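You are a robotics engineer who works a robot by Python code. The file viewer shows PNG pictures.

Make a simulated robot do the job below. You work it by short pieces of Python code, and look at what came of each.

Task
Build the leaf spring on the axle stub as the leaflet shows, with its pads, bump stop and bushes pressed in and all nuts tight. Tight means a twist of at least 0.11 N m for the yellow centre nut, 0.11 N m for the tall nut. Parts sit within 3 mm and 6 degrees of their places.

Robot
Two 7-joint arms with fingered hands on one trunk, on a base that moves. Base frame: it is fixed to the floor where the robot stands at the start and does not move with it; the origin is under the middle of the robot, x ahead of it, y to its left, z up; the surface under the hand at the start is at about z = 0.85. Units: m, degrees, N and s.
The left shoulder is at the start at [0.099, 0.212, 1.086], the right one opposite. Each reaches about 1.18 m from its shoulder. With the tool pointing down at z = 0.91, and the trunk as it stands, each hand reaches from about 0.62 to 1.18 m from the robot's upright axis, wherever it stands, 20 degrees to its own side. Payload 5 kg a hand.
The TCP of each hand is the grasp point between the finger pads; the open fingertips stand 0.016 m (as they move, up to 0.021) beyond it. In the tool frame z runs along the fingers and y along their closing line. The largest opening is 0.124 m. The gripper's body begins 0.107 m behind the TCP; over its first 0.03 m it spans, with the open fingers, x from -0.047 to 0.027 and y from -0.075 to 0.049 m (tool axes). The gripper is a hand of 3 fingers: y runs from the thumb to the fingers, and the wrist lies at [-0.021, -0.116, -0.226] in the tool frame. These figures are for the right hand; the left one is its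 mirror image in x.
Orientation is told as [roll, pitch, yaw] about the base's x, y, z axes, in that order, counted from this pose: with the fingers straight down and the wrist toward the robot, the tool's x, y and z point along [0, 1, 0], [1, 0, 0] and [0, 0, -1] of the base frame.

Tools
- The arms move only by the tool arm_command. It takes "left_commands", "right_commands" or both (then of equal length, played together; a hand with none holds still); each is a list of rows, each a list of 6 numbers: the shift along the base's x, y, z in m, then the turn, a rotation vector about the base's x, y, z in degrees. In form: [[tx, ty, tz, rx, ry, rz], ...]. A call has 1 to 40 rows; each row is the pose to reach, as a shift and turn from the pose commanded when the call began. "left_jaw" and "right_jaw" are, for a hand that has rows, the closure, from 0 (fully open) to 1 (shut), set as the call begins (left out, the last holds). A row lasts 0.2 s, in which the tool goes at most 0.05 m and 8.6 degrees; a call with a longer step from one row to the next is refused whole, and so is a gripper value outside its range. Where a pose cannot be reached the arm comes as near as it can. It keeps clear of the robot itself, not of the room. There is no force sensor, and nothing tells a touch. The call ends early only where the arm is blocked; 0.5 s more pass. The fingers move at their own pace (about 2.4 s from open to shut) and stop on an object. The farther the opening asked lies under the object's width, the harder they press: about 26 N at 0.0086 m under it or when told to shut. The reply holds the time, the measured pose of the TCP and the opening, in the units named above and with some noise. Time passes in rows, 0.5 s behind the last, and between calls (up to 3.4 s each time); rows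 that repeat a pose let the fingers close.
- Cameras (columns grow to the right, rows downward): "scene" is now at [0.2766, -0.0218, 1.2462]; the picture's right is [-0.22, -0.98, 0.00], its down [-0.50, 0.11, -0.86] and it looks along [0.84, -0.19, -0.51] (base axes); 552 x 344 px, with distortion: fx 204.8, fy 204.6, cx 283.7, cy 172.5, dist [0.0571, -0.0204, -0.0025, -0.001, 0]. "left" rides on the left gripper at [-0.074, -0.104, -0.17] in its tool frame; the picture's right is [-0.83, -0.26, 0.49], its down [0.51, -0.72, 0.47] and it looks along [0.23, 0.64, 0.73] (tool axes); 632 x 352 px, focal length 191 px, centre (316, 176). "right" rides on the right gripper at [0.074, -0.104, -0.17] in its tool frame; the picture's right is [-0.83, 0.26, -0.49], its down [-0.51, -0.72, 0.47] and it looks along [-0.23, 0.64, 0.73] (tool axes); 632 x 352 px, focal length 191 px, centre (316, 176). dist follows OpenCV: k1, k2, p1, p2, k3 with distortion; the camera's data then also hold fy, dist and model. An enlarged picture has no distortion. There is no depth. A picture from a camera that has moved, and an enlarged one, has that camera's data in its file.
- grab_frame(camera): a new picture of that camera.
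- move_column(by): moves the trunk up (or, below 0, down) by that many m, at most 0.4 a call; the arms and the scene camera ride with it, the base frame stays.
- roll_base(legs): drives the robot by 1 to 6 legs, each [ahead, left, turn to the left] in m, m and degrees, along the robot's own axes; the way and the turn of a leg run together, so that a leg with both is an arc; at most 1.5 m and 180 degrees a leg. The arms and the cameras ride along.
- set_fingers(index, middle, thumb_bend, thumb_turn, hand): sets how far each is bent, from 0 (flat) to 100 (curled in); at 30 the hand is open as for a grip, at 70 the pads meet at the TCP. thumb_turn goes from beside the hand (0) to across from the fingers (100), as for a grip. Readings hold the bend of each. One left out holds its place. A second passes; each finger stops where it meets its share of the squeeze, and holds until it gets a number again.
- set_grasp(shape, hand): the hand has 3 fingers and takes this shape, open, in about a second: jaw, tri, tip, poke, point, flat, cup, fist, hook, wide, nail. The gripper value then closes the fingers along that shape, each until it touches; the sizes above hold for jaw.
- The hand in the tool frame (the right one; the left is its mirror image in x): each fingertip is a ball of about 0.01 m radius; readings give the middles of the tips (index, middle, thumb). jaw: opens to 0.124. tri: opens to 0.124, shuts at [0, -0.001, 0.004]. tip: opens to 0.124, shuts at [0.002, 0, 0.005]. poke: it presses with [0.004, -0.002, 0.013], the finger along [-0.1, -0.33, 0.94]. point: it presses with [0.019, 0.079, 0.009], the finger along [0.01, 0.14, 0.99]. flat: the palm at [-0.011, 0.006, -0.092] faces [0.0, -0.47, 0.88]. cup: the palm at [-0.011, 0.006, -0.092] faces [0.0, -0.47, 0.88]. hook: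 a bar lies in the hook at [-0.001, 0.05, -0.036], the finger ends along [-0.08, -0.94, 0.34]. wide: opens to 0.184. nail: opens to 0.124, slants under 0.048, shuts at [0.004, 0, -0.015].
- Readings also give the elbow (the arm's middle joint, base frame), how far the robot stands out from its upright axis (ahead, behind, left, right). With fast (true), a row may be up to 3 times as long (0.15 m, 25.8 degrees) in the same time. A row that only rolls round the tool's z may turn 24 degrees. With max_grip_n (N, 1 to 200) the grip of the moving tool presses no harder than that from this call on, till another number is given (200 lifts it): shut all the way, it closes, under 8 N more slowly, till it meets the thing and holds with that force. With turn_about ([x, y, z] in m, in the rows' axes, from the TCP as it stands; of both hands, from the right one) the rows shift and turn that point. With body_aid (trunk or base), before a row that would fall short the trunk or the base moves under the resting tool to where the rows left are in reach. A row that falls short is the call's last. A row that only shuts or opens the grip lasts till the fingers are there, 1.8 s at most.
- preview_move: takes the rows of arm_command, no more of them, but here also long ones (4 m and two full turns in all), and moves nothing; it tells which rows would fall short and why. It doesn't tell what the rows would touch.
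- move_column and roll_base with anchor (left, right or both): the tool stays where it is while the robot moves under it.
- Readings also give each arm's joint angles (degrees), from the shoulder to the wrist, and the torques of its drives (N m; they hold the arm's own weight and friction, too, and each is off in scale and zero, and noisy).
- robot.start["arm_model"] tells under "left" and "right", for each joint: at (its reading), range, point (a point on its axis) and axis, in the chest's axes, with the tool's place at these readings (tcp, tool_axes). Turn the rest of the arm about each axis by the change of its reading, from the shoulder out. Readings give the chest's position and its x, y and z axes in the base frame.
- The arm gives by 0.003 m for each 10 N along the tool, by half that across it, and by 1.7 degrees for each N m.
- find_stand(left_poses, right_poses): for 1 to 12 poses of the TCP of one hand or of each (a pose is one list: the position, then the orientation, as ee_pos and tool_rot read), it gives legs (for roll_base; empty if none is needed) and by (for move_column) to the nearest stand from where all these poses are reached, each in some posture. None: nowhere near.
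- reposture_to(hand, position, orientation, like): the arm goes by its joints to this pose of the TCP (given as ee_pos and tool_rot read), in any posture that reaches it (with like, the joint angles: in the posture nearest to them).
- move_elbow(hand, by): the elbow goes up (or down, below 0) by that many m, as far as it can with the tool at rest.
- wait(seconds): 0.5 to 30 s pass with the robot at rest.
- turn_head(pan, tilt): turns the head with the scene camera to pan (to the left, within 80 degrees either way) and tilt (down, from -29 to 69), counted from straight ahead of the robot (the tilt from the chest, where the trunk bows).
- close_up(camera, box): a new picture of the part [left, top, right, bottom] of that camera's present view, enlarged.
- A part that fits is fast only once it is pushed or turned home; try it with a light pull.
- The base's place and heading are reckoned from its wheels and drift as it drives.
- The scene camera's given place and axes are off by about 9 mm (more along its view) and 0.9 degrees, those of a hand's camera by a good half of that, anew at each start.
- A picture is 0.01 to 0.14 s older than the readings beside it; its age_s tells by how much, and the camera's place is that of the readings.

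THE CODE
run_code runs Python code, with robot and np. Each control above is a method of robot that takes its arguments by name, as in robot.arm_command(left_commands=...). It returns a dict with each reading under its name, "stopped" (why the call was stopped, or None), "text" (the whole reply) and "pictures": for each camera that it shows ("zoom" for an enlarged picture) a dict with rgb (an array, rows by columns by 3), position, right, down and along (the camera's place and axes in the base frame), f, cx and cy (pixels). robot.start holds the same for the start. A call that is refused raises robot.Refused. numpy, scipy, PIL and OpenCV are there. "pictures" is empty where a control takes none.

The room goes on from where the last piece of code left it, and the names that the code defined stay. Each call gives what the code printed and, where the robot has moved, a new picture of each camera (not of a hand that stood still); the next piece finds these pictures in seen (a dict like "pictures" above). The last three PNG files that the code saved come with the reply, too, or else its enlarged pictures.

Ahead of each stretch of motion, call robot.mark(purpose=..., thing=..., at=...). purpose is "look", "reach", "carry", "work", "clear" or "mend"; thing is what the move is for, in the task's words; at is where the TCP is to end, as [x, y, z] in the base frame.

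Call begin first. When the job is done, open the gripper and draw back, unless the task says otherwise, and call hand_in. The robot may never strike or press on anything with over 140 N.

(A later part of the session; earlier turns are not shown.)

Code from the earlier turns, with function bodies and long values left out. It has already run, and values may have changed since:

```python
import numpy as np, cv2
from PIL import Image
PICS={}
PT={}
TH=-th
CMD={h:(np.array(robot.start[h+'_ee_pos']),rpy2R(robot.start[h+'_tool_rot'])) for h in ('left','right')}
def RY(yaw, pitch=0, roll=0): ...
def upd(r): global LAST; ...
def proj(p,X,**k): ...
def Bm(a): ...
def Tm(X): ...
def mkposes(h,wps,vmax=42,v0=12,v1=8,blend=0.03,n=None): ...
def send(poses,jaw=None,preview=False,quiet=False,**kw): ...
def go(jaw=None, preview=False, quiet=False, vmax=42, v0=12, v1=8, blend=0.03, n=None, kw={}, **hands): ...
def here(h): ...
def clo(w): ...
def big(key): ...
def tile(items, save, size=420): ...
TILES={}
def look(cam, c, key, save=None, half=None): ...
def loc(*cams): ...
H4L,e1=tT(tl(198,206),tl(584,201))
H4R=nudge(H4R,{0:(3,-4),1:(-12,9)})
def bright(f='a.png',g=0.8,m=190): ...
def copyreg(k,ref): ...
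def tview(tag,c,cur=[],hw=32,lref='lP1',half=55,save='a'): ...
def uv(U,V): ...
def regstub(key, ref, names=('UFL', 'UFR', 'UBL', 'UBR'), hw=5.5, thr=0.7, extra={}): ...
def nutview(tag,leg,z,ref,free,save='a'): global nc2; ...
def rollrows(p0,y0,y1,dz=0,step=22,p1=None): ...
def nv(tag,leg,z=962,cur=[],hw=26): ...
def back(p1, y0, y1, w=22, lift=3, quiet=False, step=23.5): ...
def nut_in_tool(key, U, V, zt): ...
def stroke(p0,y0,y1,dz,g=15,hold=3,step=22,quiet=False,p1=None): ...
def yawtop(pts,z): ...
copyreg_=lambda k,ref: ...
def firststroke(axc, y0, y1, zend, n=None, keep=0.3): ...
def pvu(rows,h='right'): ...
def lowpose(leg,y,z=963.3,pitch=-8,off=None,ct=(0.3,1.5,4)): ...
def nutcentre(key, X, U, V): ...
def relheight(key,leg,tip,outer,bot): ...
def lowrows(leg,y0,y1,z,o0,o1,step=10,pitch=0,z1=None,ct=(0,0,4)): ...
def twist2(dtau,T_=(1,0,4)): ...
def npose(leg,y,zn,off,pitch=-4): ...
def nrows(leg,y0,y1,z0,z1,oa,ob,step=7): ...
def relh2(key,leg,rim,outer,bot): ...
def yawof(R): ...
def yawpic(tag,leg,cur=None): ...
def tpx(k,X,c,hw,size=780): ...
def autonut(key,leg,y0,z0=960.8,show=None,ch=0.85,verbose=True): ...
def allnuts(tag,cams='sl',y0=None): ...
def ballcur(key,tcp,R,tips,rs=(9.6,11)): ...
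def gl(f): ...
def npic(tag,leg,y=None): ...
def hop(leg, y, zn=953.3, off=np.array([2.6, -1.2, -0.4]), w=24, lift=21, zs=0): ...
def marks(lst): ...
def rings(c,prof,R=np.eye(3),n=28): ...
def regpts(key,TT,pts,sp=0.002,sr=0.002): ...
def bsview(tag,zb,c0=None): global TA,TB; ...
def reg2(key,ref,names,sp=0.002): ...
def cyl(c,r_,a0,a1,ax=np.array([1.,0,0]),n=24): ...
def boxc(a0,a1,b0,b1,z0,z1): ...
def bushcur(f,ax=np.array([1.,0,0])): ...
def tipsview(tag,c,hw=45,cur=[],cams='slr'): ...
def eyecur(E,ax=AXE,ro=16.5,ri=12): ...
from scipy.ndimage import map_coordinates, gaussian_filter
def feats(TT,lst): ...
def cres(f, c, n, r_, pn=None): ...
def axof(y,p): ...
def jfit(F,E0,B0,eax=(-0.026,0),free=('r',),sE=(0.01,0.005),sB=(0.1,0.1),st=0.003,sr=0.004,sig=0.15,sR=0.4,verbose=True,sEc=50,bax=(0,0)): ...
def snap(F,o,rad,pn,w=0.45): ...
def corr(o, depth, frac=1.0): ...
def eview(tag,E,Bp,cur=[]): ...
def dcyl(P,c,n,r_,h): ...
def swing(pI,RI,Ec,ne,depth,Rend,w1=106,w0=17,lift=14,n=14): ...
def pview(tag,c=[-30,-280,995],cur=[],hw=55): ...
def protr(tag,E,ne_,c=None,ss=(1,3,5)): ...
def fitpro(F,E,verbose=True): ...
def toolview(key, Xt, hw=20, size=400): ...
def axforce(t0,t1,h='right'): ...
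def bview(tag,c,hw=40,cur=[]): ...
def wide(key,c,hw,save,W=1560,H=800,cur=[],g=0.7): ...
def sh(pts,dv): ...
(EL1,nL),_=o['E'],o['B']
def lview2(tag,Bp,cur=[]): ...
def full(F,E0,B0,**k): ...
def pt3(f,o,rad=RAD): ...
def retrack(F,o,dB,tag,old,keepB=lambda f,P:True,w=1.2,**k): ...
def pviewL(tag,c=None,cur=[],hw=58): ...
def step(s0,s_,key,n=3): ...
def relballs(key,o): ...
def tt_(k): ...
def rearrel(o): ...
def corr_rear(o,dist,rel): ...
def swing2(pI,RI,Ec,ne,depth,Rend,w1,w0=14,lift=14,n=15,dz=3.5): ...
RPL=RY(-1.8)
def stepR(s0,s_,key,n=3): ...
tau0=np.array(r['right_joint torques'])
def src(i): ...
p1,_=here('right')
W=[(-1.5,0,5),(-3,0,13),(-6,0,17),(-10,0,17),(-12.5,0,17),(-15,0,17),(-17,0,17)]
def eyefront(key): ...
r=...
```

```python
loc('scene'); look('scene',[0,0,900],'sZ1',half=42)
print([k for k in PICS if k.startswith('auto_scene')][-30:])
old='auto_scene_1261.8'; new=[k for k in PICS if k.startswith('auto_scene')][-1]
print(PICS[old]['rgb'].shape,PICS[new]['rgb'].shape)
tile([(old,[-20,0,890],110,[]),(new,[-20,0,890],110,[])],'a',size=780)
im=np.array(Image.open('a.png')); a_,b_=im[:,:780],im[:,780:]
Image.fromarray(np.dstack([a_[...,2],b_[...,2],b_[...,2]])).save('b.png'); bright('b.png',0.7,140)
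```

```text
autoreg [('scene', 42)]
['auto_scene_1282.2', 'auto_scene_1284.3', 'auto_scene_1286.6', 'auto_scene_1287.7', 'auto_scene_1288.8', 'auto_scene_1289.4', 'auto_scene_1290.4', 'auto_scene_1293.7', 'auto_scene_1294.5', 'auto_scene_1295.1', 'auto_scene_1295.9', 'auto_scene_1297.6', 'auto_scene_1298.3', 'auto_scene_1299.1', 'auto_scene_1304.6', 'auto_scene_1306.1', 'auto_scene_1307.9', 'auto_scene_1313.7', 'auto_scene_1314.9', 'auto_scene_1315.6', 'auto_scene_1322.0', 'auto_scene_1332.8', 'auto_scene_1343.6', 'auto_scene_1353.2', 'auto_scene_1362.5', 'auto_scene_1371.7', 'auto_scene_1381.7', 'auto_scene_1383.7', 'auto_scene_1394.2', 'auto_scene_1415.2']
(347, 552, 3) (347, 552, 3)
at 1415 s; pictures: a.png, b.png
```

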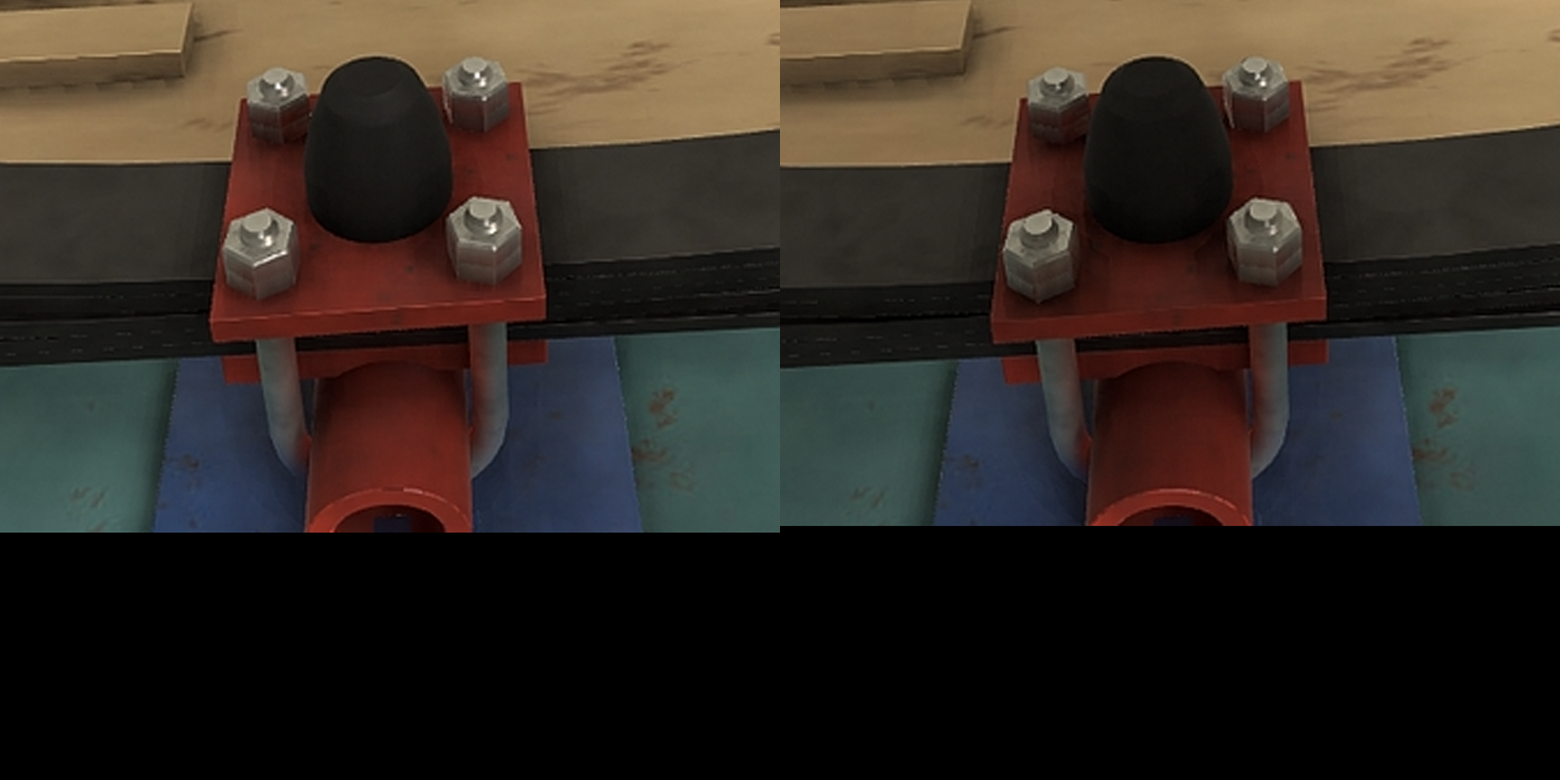

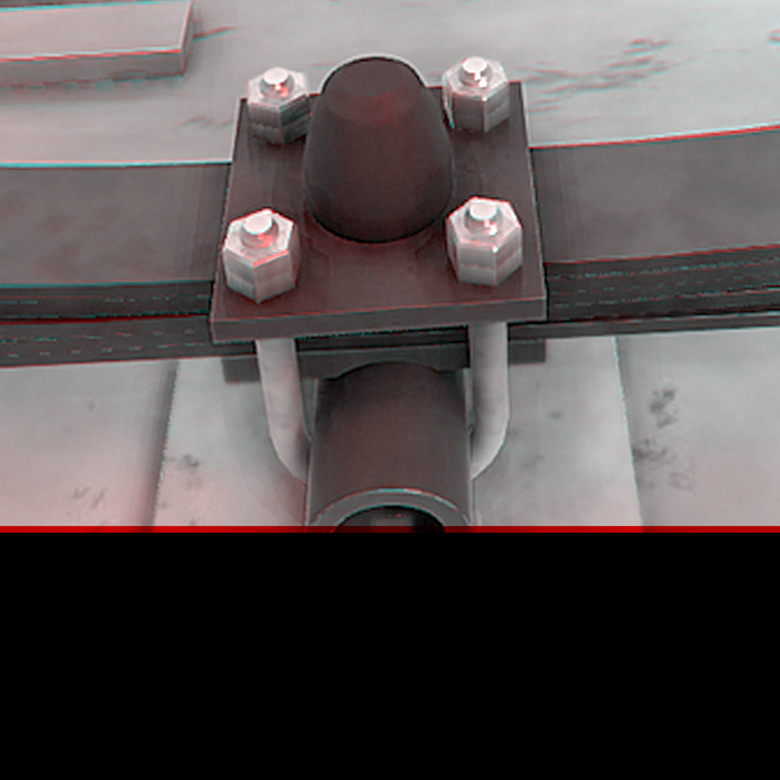

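```python
for i in range(5):
    r=upd(robot.wait(seconds=0.6)); k='lY%d'%(i+3); look('left',EL1+[0,0,0],k,half=46); copyreg(k,'lS8'); e=eyefront(k); print(round(axforce(tau0,r['right_joint torques']),1),e)
    if e[1]<-26.3: break
wide(k,EL1+[3,0,0],50,'c',H=700)
```

```text
-10.1 [-33.5 -23.4]
-8.2 [-33.4 -24. ]
-7.6 [-33.4 -24.8]
-7.3 [-25.7 -25. ]
-6.3 [-26.  -25.6]
at 1418 s; pictures: scene, c.png
```

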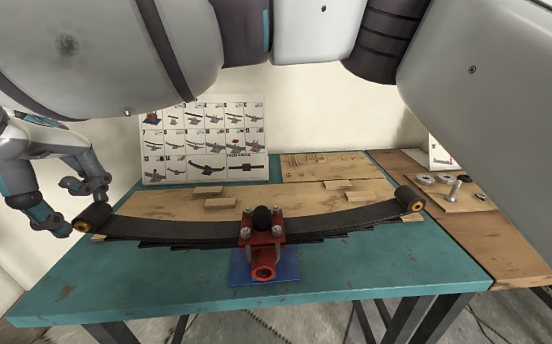

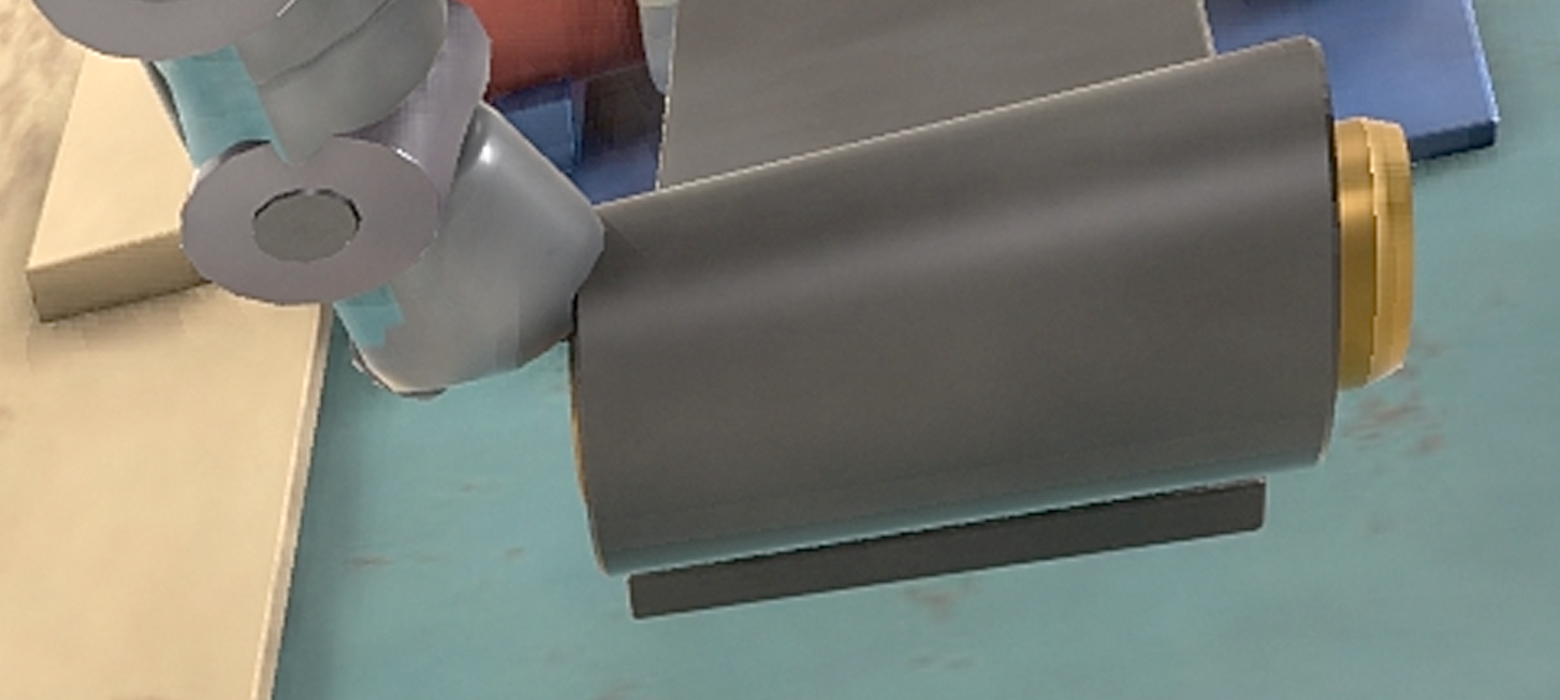

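```python
loc('scene'); look('scene',[0,285,992],'sZ2',half=26); look('scene',[0,-285,992],'sZ3',half=26)
cur=eyecur(np.array([0,285,991.5]),axof(0,0),ro=17)[:2]+eyecur(np.array([0,-284,993.5]),axof(0,0),ro=17)[:2]
tile([('sZ2',[0,285,992],38,cur),('sZ3',[0,-285,992],38,cur)],'a',size=780); bright('a.png',0.7); TA=dict(TILES)
```

```text
autoreg [('scene', 43)]
at 1418 s; pictures: a.png
```

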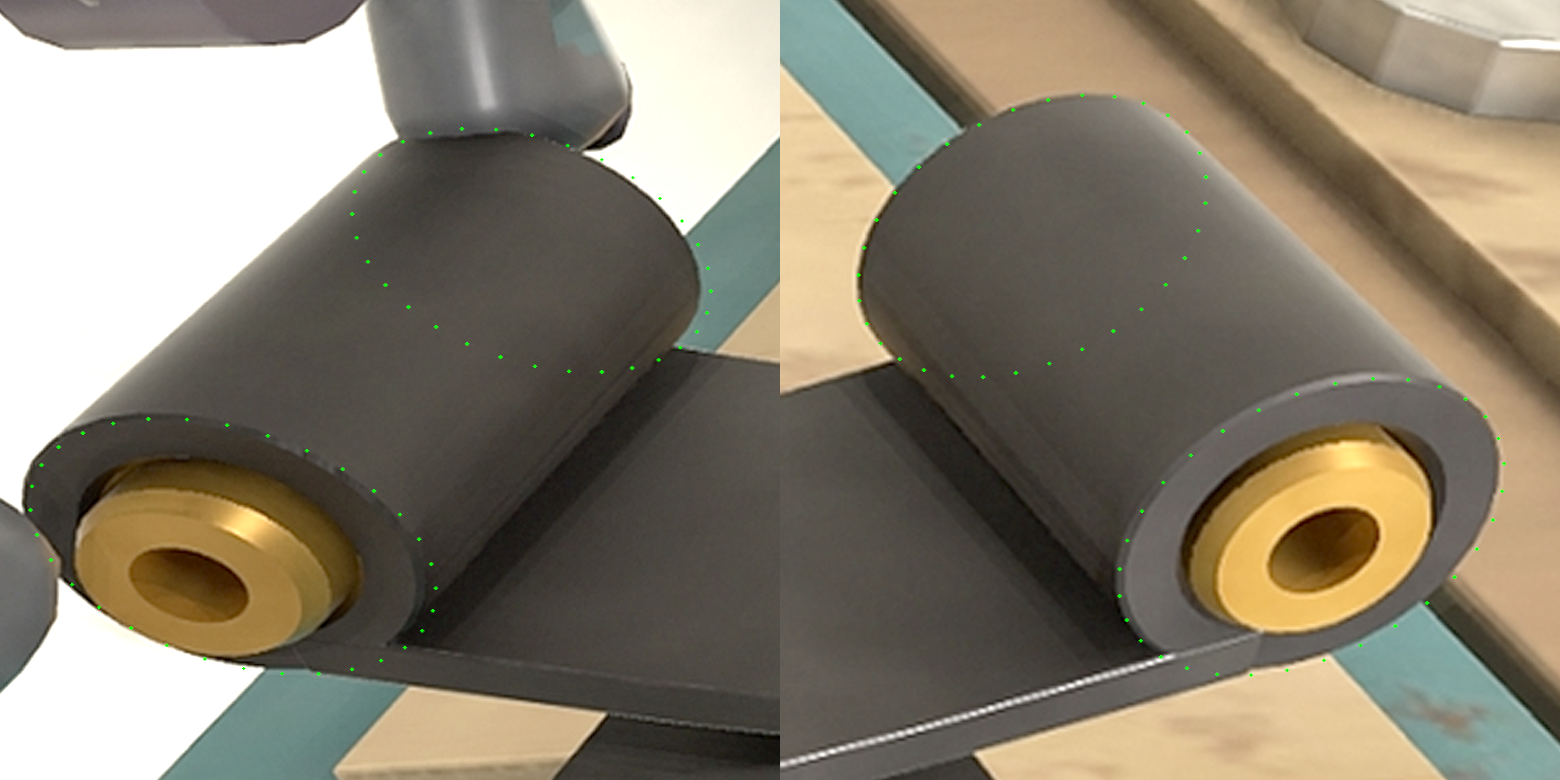

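```python
import inspect
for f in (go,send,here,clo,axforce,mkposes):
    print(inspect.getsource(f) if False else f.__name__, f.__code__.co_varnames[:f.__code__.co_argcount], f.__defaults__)
print(CMD if isinstance(CMD,dict) else type(CMD))
print(here('right'))
```

```text
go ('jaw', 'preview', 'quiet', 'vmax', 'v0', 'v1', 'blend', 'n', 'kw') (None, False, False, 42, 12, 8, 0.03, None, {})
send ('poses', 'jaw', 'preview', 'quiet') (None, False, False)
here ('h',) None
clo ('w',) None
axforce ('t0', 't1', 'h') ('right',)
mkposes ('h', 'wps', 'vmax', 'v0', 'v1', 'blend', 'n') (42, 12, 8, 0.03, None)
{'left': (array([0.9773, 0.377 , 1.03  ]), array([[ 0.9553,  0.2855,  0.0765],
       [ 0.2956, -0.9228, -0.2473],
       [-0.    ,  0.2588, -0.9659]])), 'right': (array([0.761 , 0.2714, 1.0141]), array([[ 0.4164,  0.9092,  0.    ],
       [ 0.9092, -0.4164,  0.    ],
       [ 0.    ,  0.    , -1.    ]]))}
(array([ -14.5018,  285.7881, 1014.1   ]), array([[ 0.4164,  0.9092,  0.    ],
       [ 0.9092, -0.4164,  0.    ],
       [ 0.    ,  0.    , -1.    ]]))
at 1418 s; pictures: none, as the robot has not moved
```

```python
import linecache
ks=[k for k in linecache.cache if 'code' in k]
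print(len(ks),ks[-5:])
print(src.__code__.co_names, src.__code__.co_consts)
import sys
print(sys._getframe().f_code.co_filename)
```

```text
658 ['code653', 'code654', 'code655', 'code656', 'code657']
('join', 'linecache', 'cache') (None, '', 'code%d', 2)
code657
at 1418 s; pictures: none, as the robot has not moved
```

```python
p1,_=here('right')
pC=np.array([-5.5,286.3,997.3])
robot.mark(purpose='reach',thing='left bush in the leaf eye',at=list(Bm(pC)))
W=[(-10,285.9,1014.1),(-6.5,286.1,1014),(-5.5,286.3,1011),(-5.5,286.3,1006),(-5.5,286.3,1001),(-5.5,286.3,998),tuple(pC)]
r=send({'right':[(Bm(np.array(w)),RPL) for w in W]}); print(axforce(tau0,r['right_joint torques']), r['right_gripper_width'])
tauC=np.array(r['right_joint torques'])
look('left',EL1+[0,0,0],'lZ0',half=46); copyreg('lZ0','lS8'); print(eyefront('lZ0')); wide('lZ0',EL1+[-3,0,0],50,'c',H=700)
```

```text
clock 1420.3 stopped None
right T [ -7.4 288.8 996.8] rpy [ 0.1  0.1 -1.8] w 0.055 tip bend [51.0, 93.0, 52.0, 100.0] 
   tips [[-0.0003, 0.0376, 0.0052], [-0.0128, -0.0039, -0.0568], [0.0001, -0.0394, 0.0046]] 
   q [150.5, -4.4, -90.5, 102.7, 77.5, -93.8, 107.9] tau [31.77, 8.75, 15.38, -7.04, -1.3, -0.45, 0.14] elbow [-0.038 -0.164  1.266]
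1.0044476277340306 0.055
[-33.5 -24.8]
at 1420 s; pictures: scene, right, c.png
```

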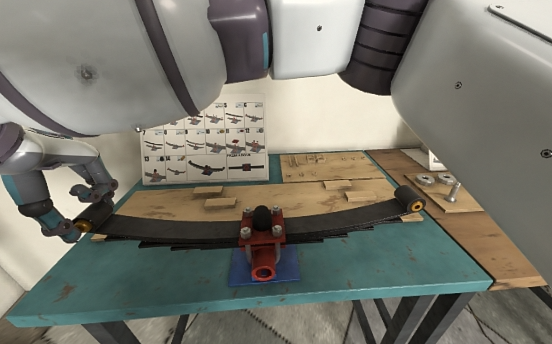

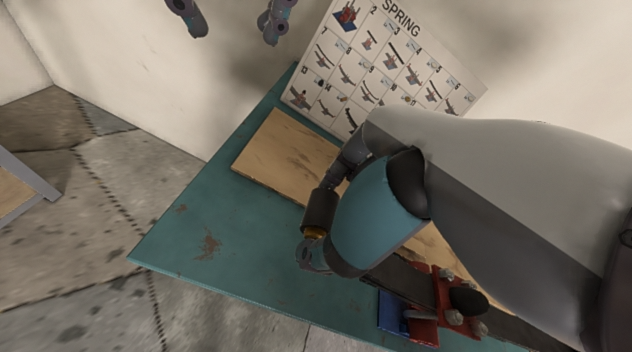

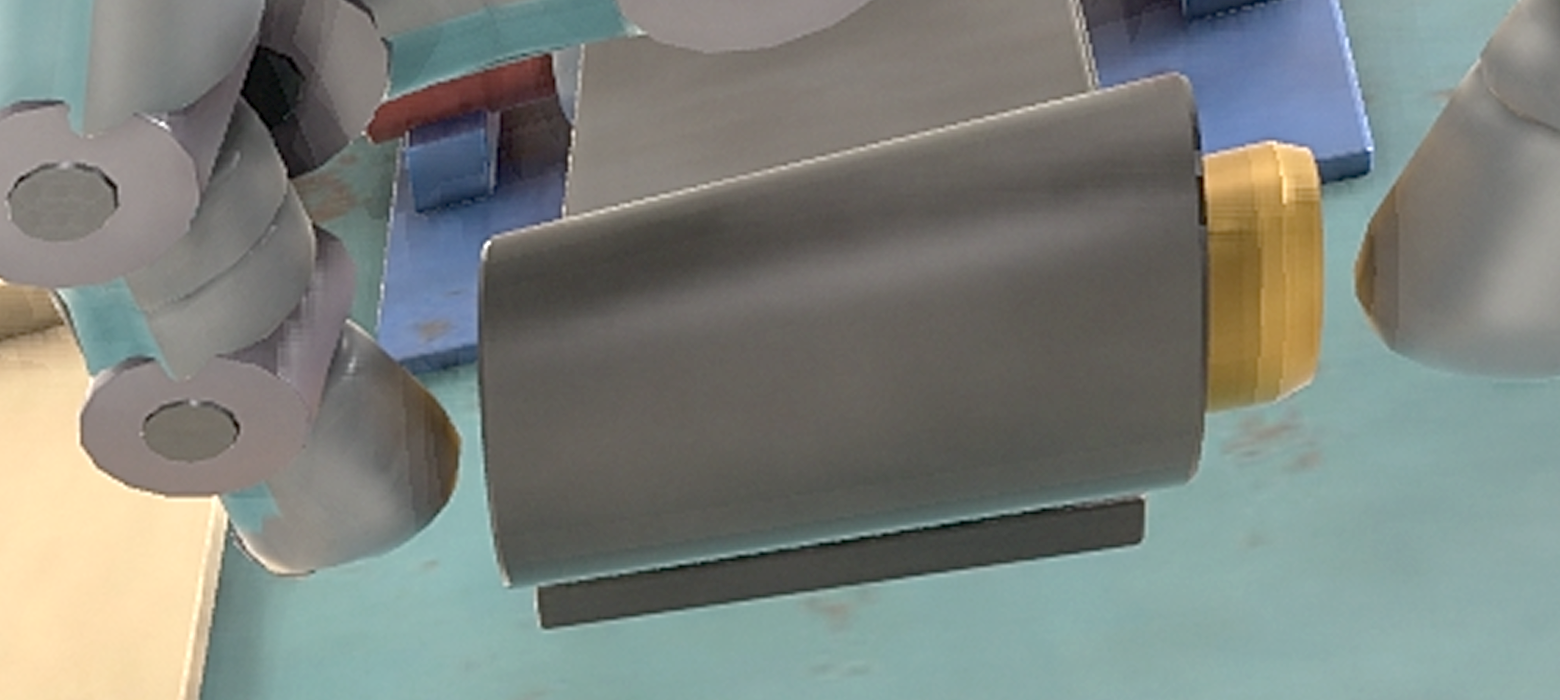

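```python
z=robot.close_up(camera='scene',box=[185,148,270,188])['pictures']['zoom']
Image.fromarray(z['rgb']).resize((1560,int(1560*z['rgb'].shape[0]/z['rgb'].shape[1])),Image.LANCZOS).save('a.png')
print(z['rgb'].shape)
print([k for k in PICS if 'leaf' in k.lower() or 'LF' in k][:50])
```

```text
(347, 552, 3)
['leafl', 'leafr', 'leafS', 'leaf14', 'leaf_s', 'leaf_l']
at 1420 s; pictures: a.png
```

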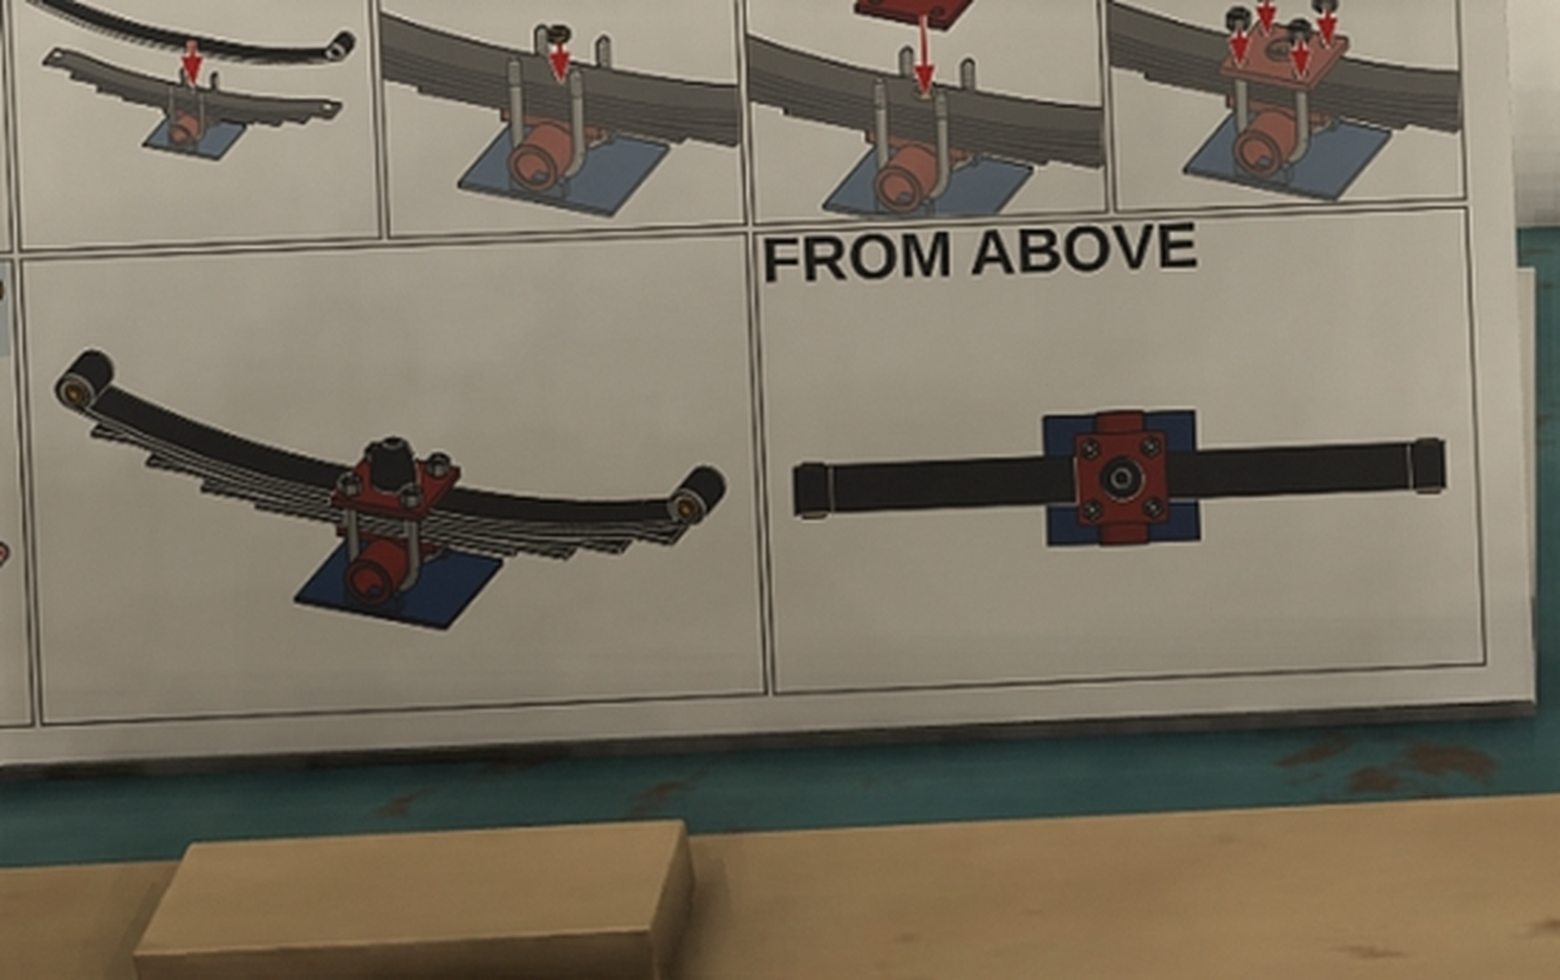

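```python
z=robot.close_up(camera='scene',box=[140,158,192,188])['pictures']['zoom']
Image.fromarray(z['rgb']).resize((1560,int(1560*z['rgb'].shape[0]/z['rgb'].shape[1])),Image.LANCZOS).save('a.png')
im=PICS['leaf14']['rgb']; print(im.shape)
Image.fromarray(im).resize((1560,int(1560*im.shape[0]/im.shape[1])),Image.LANCZOS).save('b.png')
```

```text
(347, 552, 3)
at 1420 s; pictures: a.png, b.png
```

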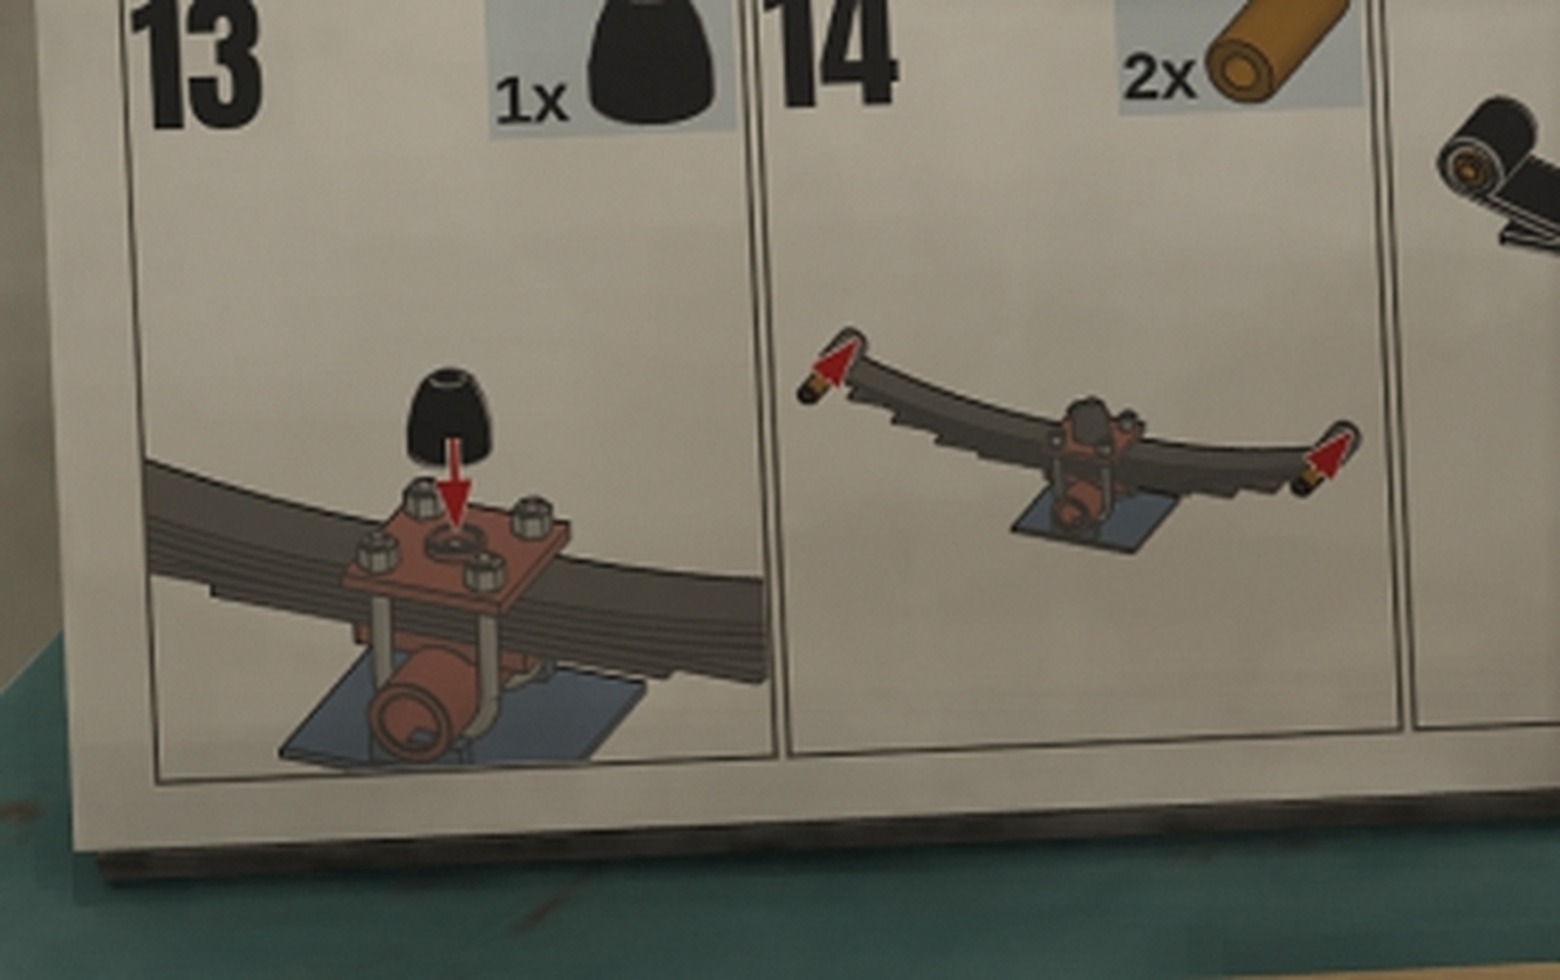

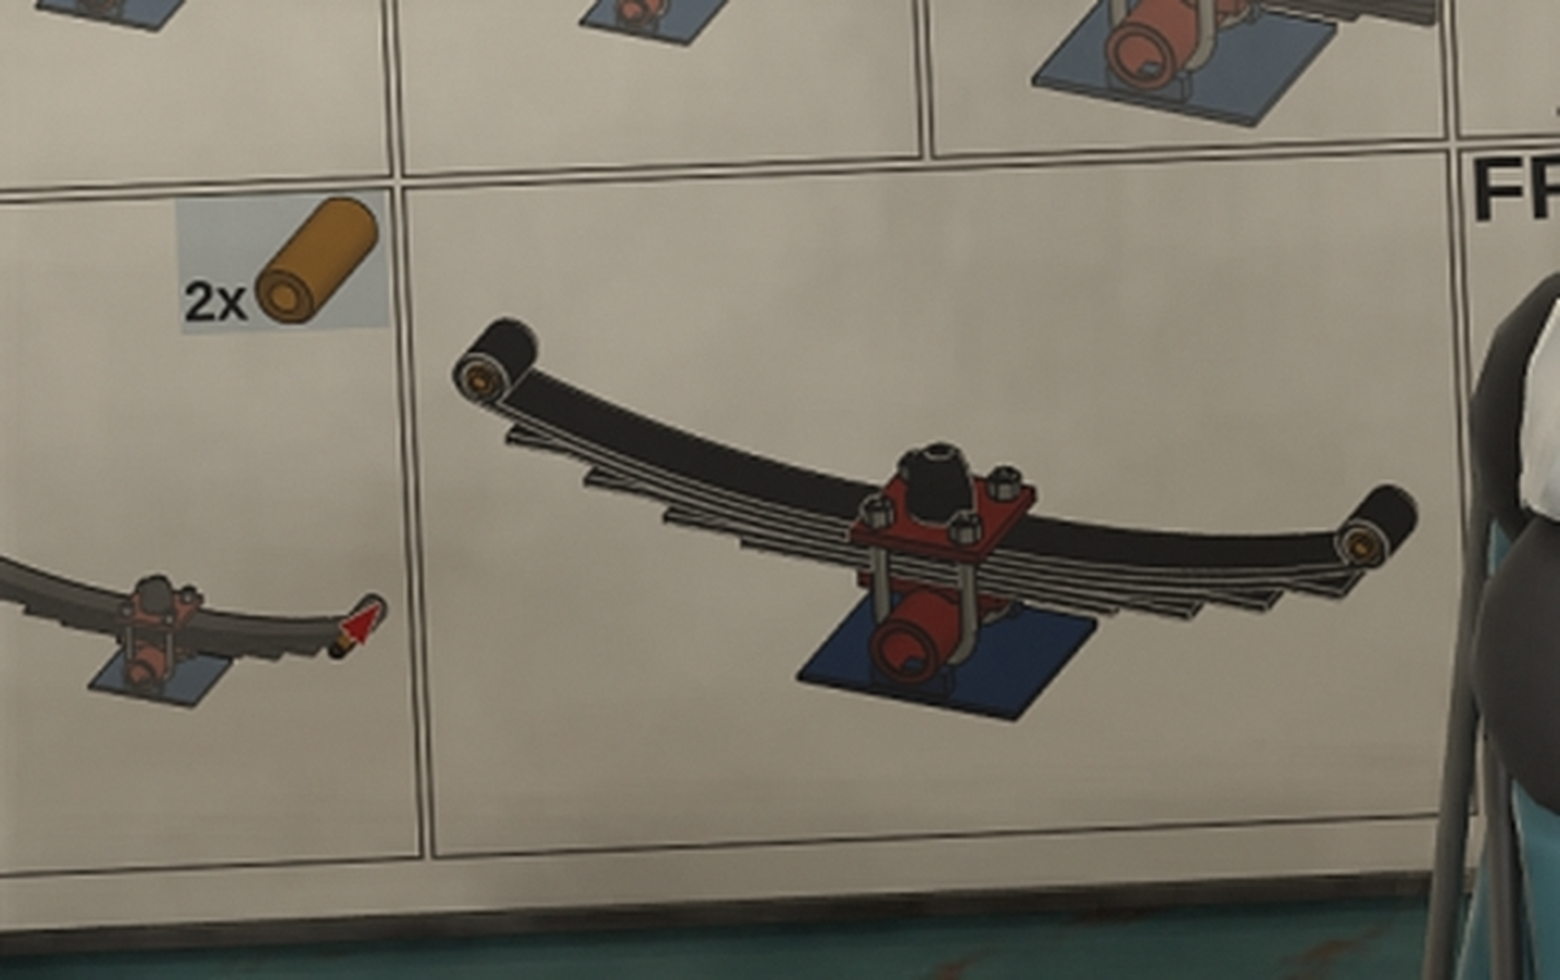

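```python
import re
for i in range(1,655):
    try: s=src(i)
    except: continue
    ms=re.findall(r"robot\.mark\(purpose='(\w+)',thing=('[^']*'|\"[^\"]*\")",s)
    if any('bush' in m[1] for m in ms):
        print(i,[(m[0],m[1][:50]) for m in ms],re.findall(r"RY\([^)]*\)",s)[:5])
print({k:Tm(v).round(1) for k,v in PT.items() if 'ush' in k or k.startswith('B')})
```

```text
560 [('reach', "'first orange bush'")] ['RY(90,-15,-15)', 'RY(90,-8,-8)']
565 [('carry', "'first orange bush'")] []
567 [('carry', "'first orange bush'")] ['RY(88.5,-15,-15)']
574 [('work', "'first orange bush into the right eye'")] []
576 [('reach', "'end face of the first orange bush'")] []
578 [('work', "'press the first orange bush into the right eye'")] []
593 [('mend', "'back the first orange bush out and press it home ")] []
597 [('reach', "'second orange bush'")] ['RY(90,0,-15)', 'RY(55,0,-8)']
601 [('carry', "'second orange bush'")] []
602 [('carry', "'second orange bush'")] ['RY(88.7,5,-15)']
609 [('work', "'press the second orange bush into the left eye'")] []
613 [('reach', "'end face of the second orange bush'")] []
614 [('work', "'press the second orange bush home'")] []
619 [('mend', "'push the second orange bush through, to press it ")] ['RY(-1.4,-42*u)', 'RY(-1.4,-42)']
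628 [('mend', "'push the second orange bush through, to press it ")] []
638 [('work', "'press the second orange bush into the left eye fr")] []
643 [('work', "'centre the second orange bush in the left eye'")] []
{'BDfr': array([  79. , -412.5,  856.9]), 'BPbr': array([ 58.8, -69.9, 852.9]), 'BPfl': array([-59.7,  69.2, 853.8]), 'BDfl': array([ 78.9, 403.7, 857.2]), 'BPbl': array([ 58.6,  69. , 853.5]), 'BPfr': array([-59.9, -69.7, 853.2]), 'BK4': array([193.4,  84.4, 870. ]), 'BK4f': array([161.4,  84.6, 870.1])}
at 1420 s; pictures: none, as the robot has not moved
```

```python
am=robot.start['arm_model']['right']
print(am['range'])
pc,Rc=here('right')
for sgn,end in ((1,272),(-1,-95)):
    rows_=[(Bm([-50,286,1050]),RY(y)) for y in np.arange(0,end,sgn*20)]+[(Bm([-50,286,1050]),RY(end))]
    pvu(rows_)
```

```text
[[-66.0, 170.0], [-23.0, 147.0], [-147.0, 147.0], [2.0, 144.0], [-164.0, 164.0], [-115.0, 115.0], [-172.0, 172.0]]
15 right hand would fall short: row 14, 15 (row 14: joint 2, 6, 7 at its end (1 is at the shoulder); short by 0.001 m and 5.0 degrees; another posture of the arm reaches the last pose; with body_aid the robot looks for a place from which the rows are in reach)
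6 right hand would fall short: row 6 (row 6: the arm would meet the robot's body; short by 0.001 m and 7.0 degrees; another posture of the arm reaches the last pose; with body_aid the robot looks for a place from which the rows are in reach)
at 1420 s; pictures: scene
```

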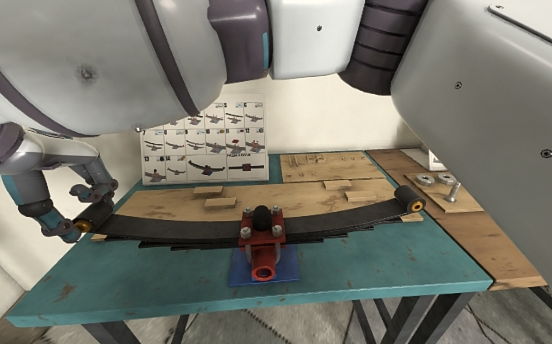

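```python
nL=axof(0,0); pC,_=here('right')
robot.mark(purpose='work',thing='press the second orange bush home in the left eye',at=list(Bm(pC+8*nL)))
r=send({'right':[(Bm(pC+nL*x),RPL) for x in (0.7,1.5)]},quiet=True); tau0=np.array(r['right_joint torques']); s0=1.5; ks=[]
for i,s_ in enumerate((4.5,6.5,8.3)):
    r=send({'right':[(Bm(pC+nL*x),RPL) for x in np.linspace(s0,s_,3)[1:]]},quiet=True); s0=s_; F_=axforce(tau0,r['right_joint torques'])
    k='lZ%d'%(i+1); look('left',EL1+[0,0,0],k,half=46); copyreg(k,'lS8'); ks.append(k); print(s_,round(F_,1),r['right_joint torques'],Tm(r['right_ee_pos']).round(1),eyefront(k))
    if F_>2.5: break
for k,nm in zip(ks,'abc'): wide(k,EL1+[-3,0,0],50,nm,H=600)
```

```text
4.5 -0.1 [32.12, 8.43, 15.6, -6.3, -1.29, -0.35, -0.01] [ -2.  287.5 997.6] [-33.5 -24.2]
6.5 0.5 [32.51, 9.24, 15.14, -6.97, -1.32, -0.41, 0.12] [  0.2 287.8 996.1] [-33.6 -24.2]
8.3 0.1 [32.44, 9.08, 15.05, -7.39, -1.21, -0.26, 0.14] [  2.9 288.  998. ] [-31.4 -23.9]
at 1423 s; pictures: scene, right, a.png, b.png, c.png
```

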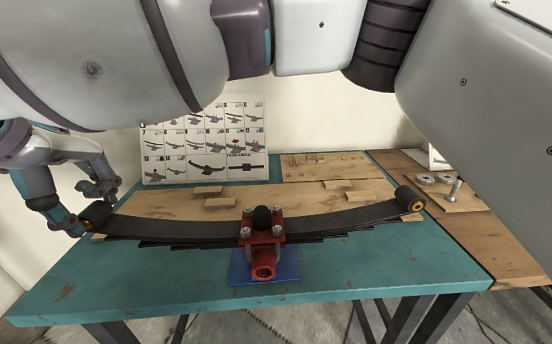

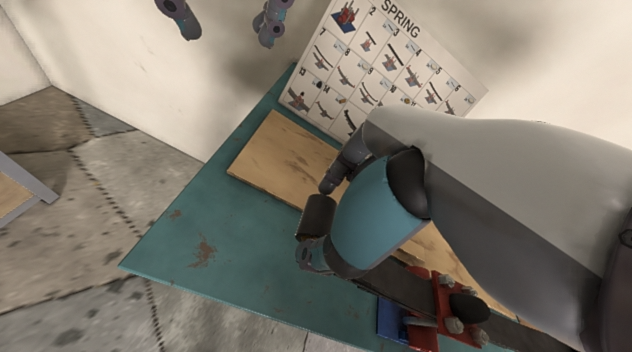

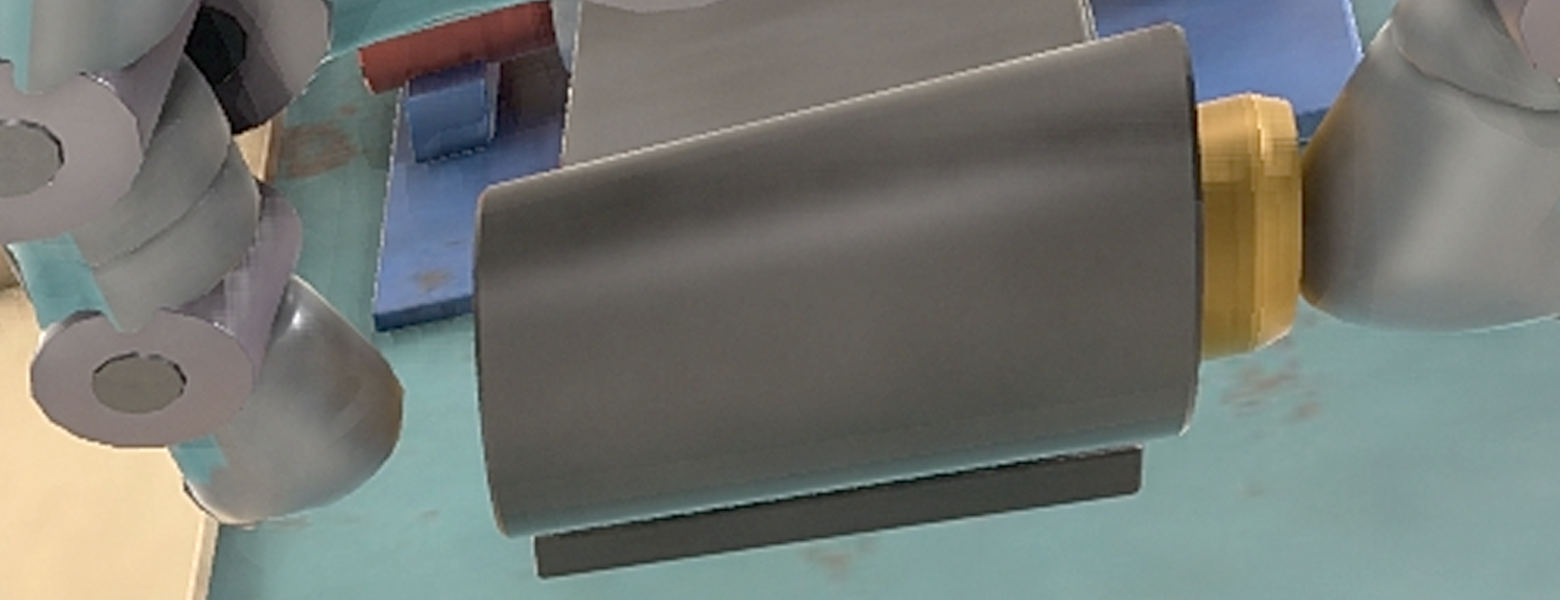

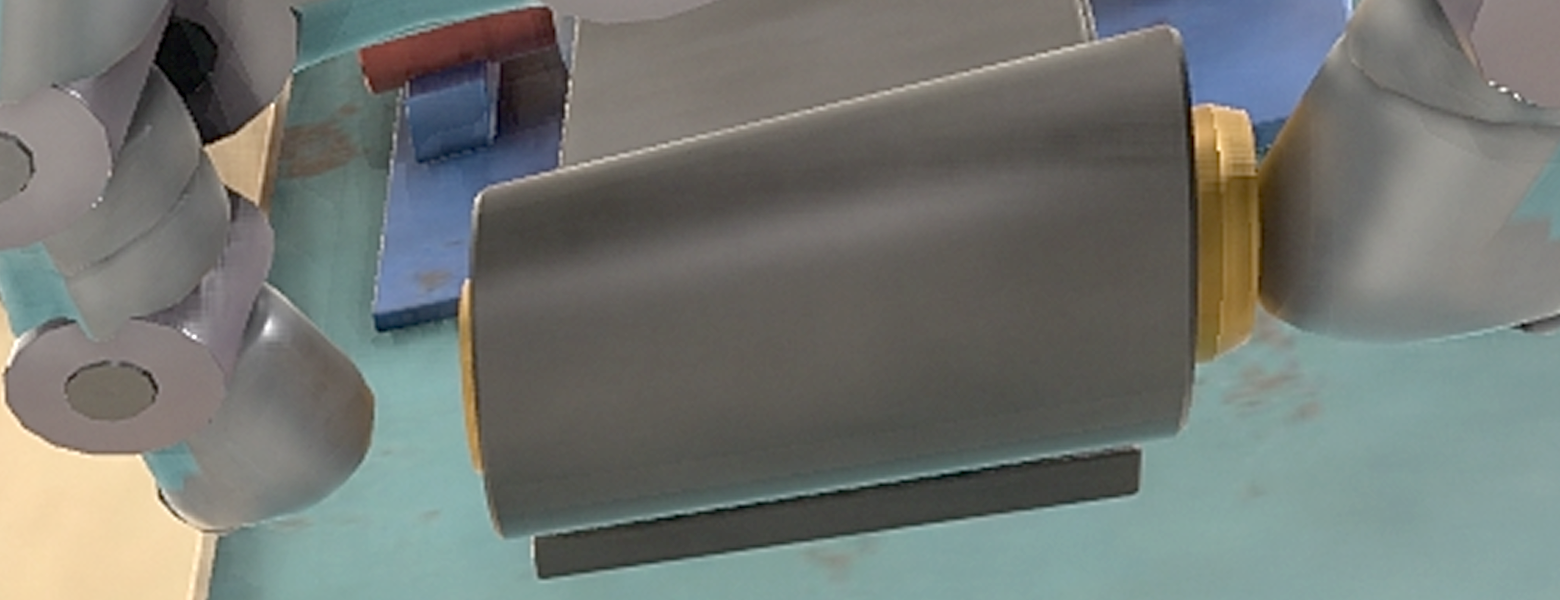

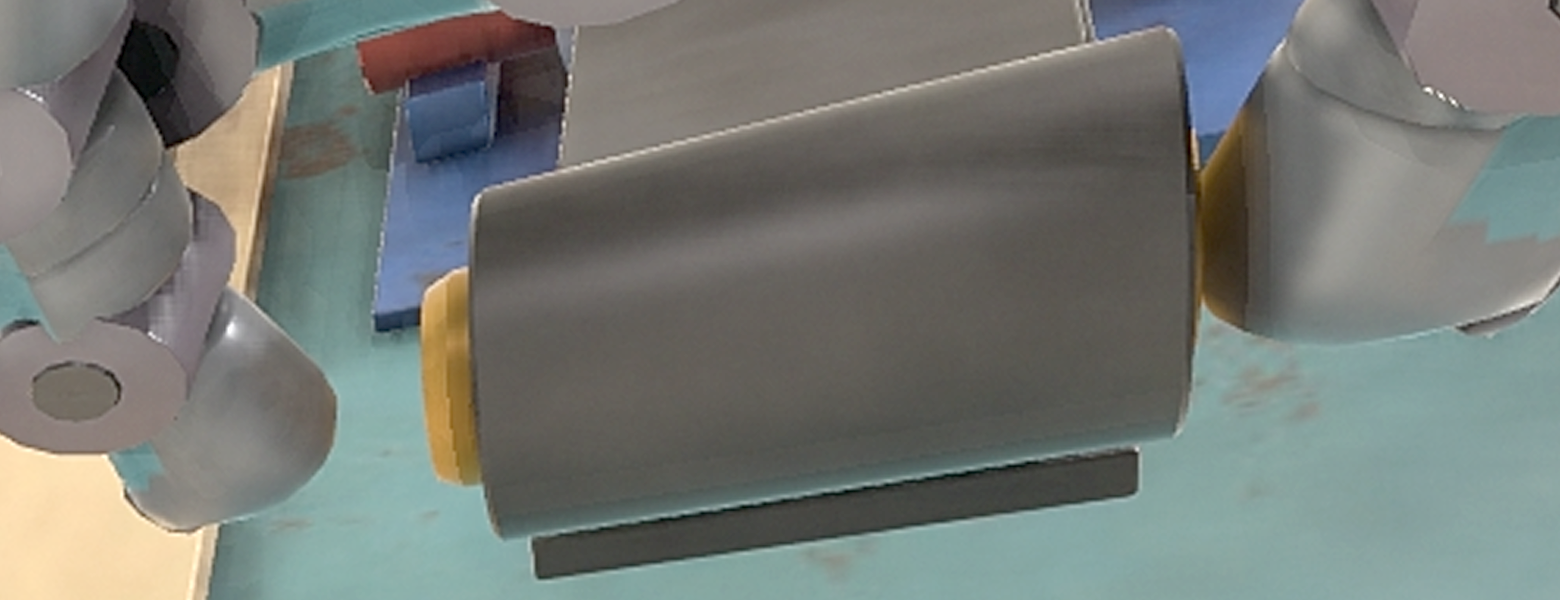

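```python
def eyeedge(key):
    im=big(key).astype(float); out=[]
    for dz,db,A in ((-11,12,np.linspace(-30,-18,241)),(13,9,np.linspace(14,30,321))):
        P=np.array([Bm([a,281.7+db,994.4+dz]) for a in A]); uv=proj(key,P)
        pr=np.stack([map_coordinates(im[...,c],[uv[:,1]-.5,uv[:,0]-.5],order=1) for c in range(3)],-1)
        g_=np.linalg.norm(pr[12:]-pr[:-12],axis=1); w=np.clip(g_-0.7*g_.max(),0,None); out.append((A[6:-6]*w).sum()/w.sum())
    return np.round(out,2)
r=upd(robot.wait(seconds=4)); look('left',EL1+[0,0,0],'lZ4',half=46); copyreg('lZ4','lS8')
for k in ('lX4','lY0','lY2','lY7','lZ0','lZ1','lZ2','lZ3','lZ4'):
    if k in PICS: print(k,eyeedge(k))
wide('lZ4',EL1+[-3,0,0],50,'c',H=600)
```

```text
lX4 [-28.98  29.57]
lY0 [-18.4   25.06]
lY2 [-22.22  21.38]
lY7 [-25.61  17.93]
lZ0 [-24.79  23.21]
lZ1 [-24.18  26.42]
lZ2 [-24.18  20.28]
lZ3 [-23.91  23.16]
lZ4 [-23.98  23.21]
at 1427 s; pictures: scene, c.png
```

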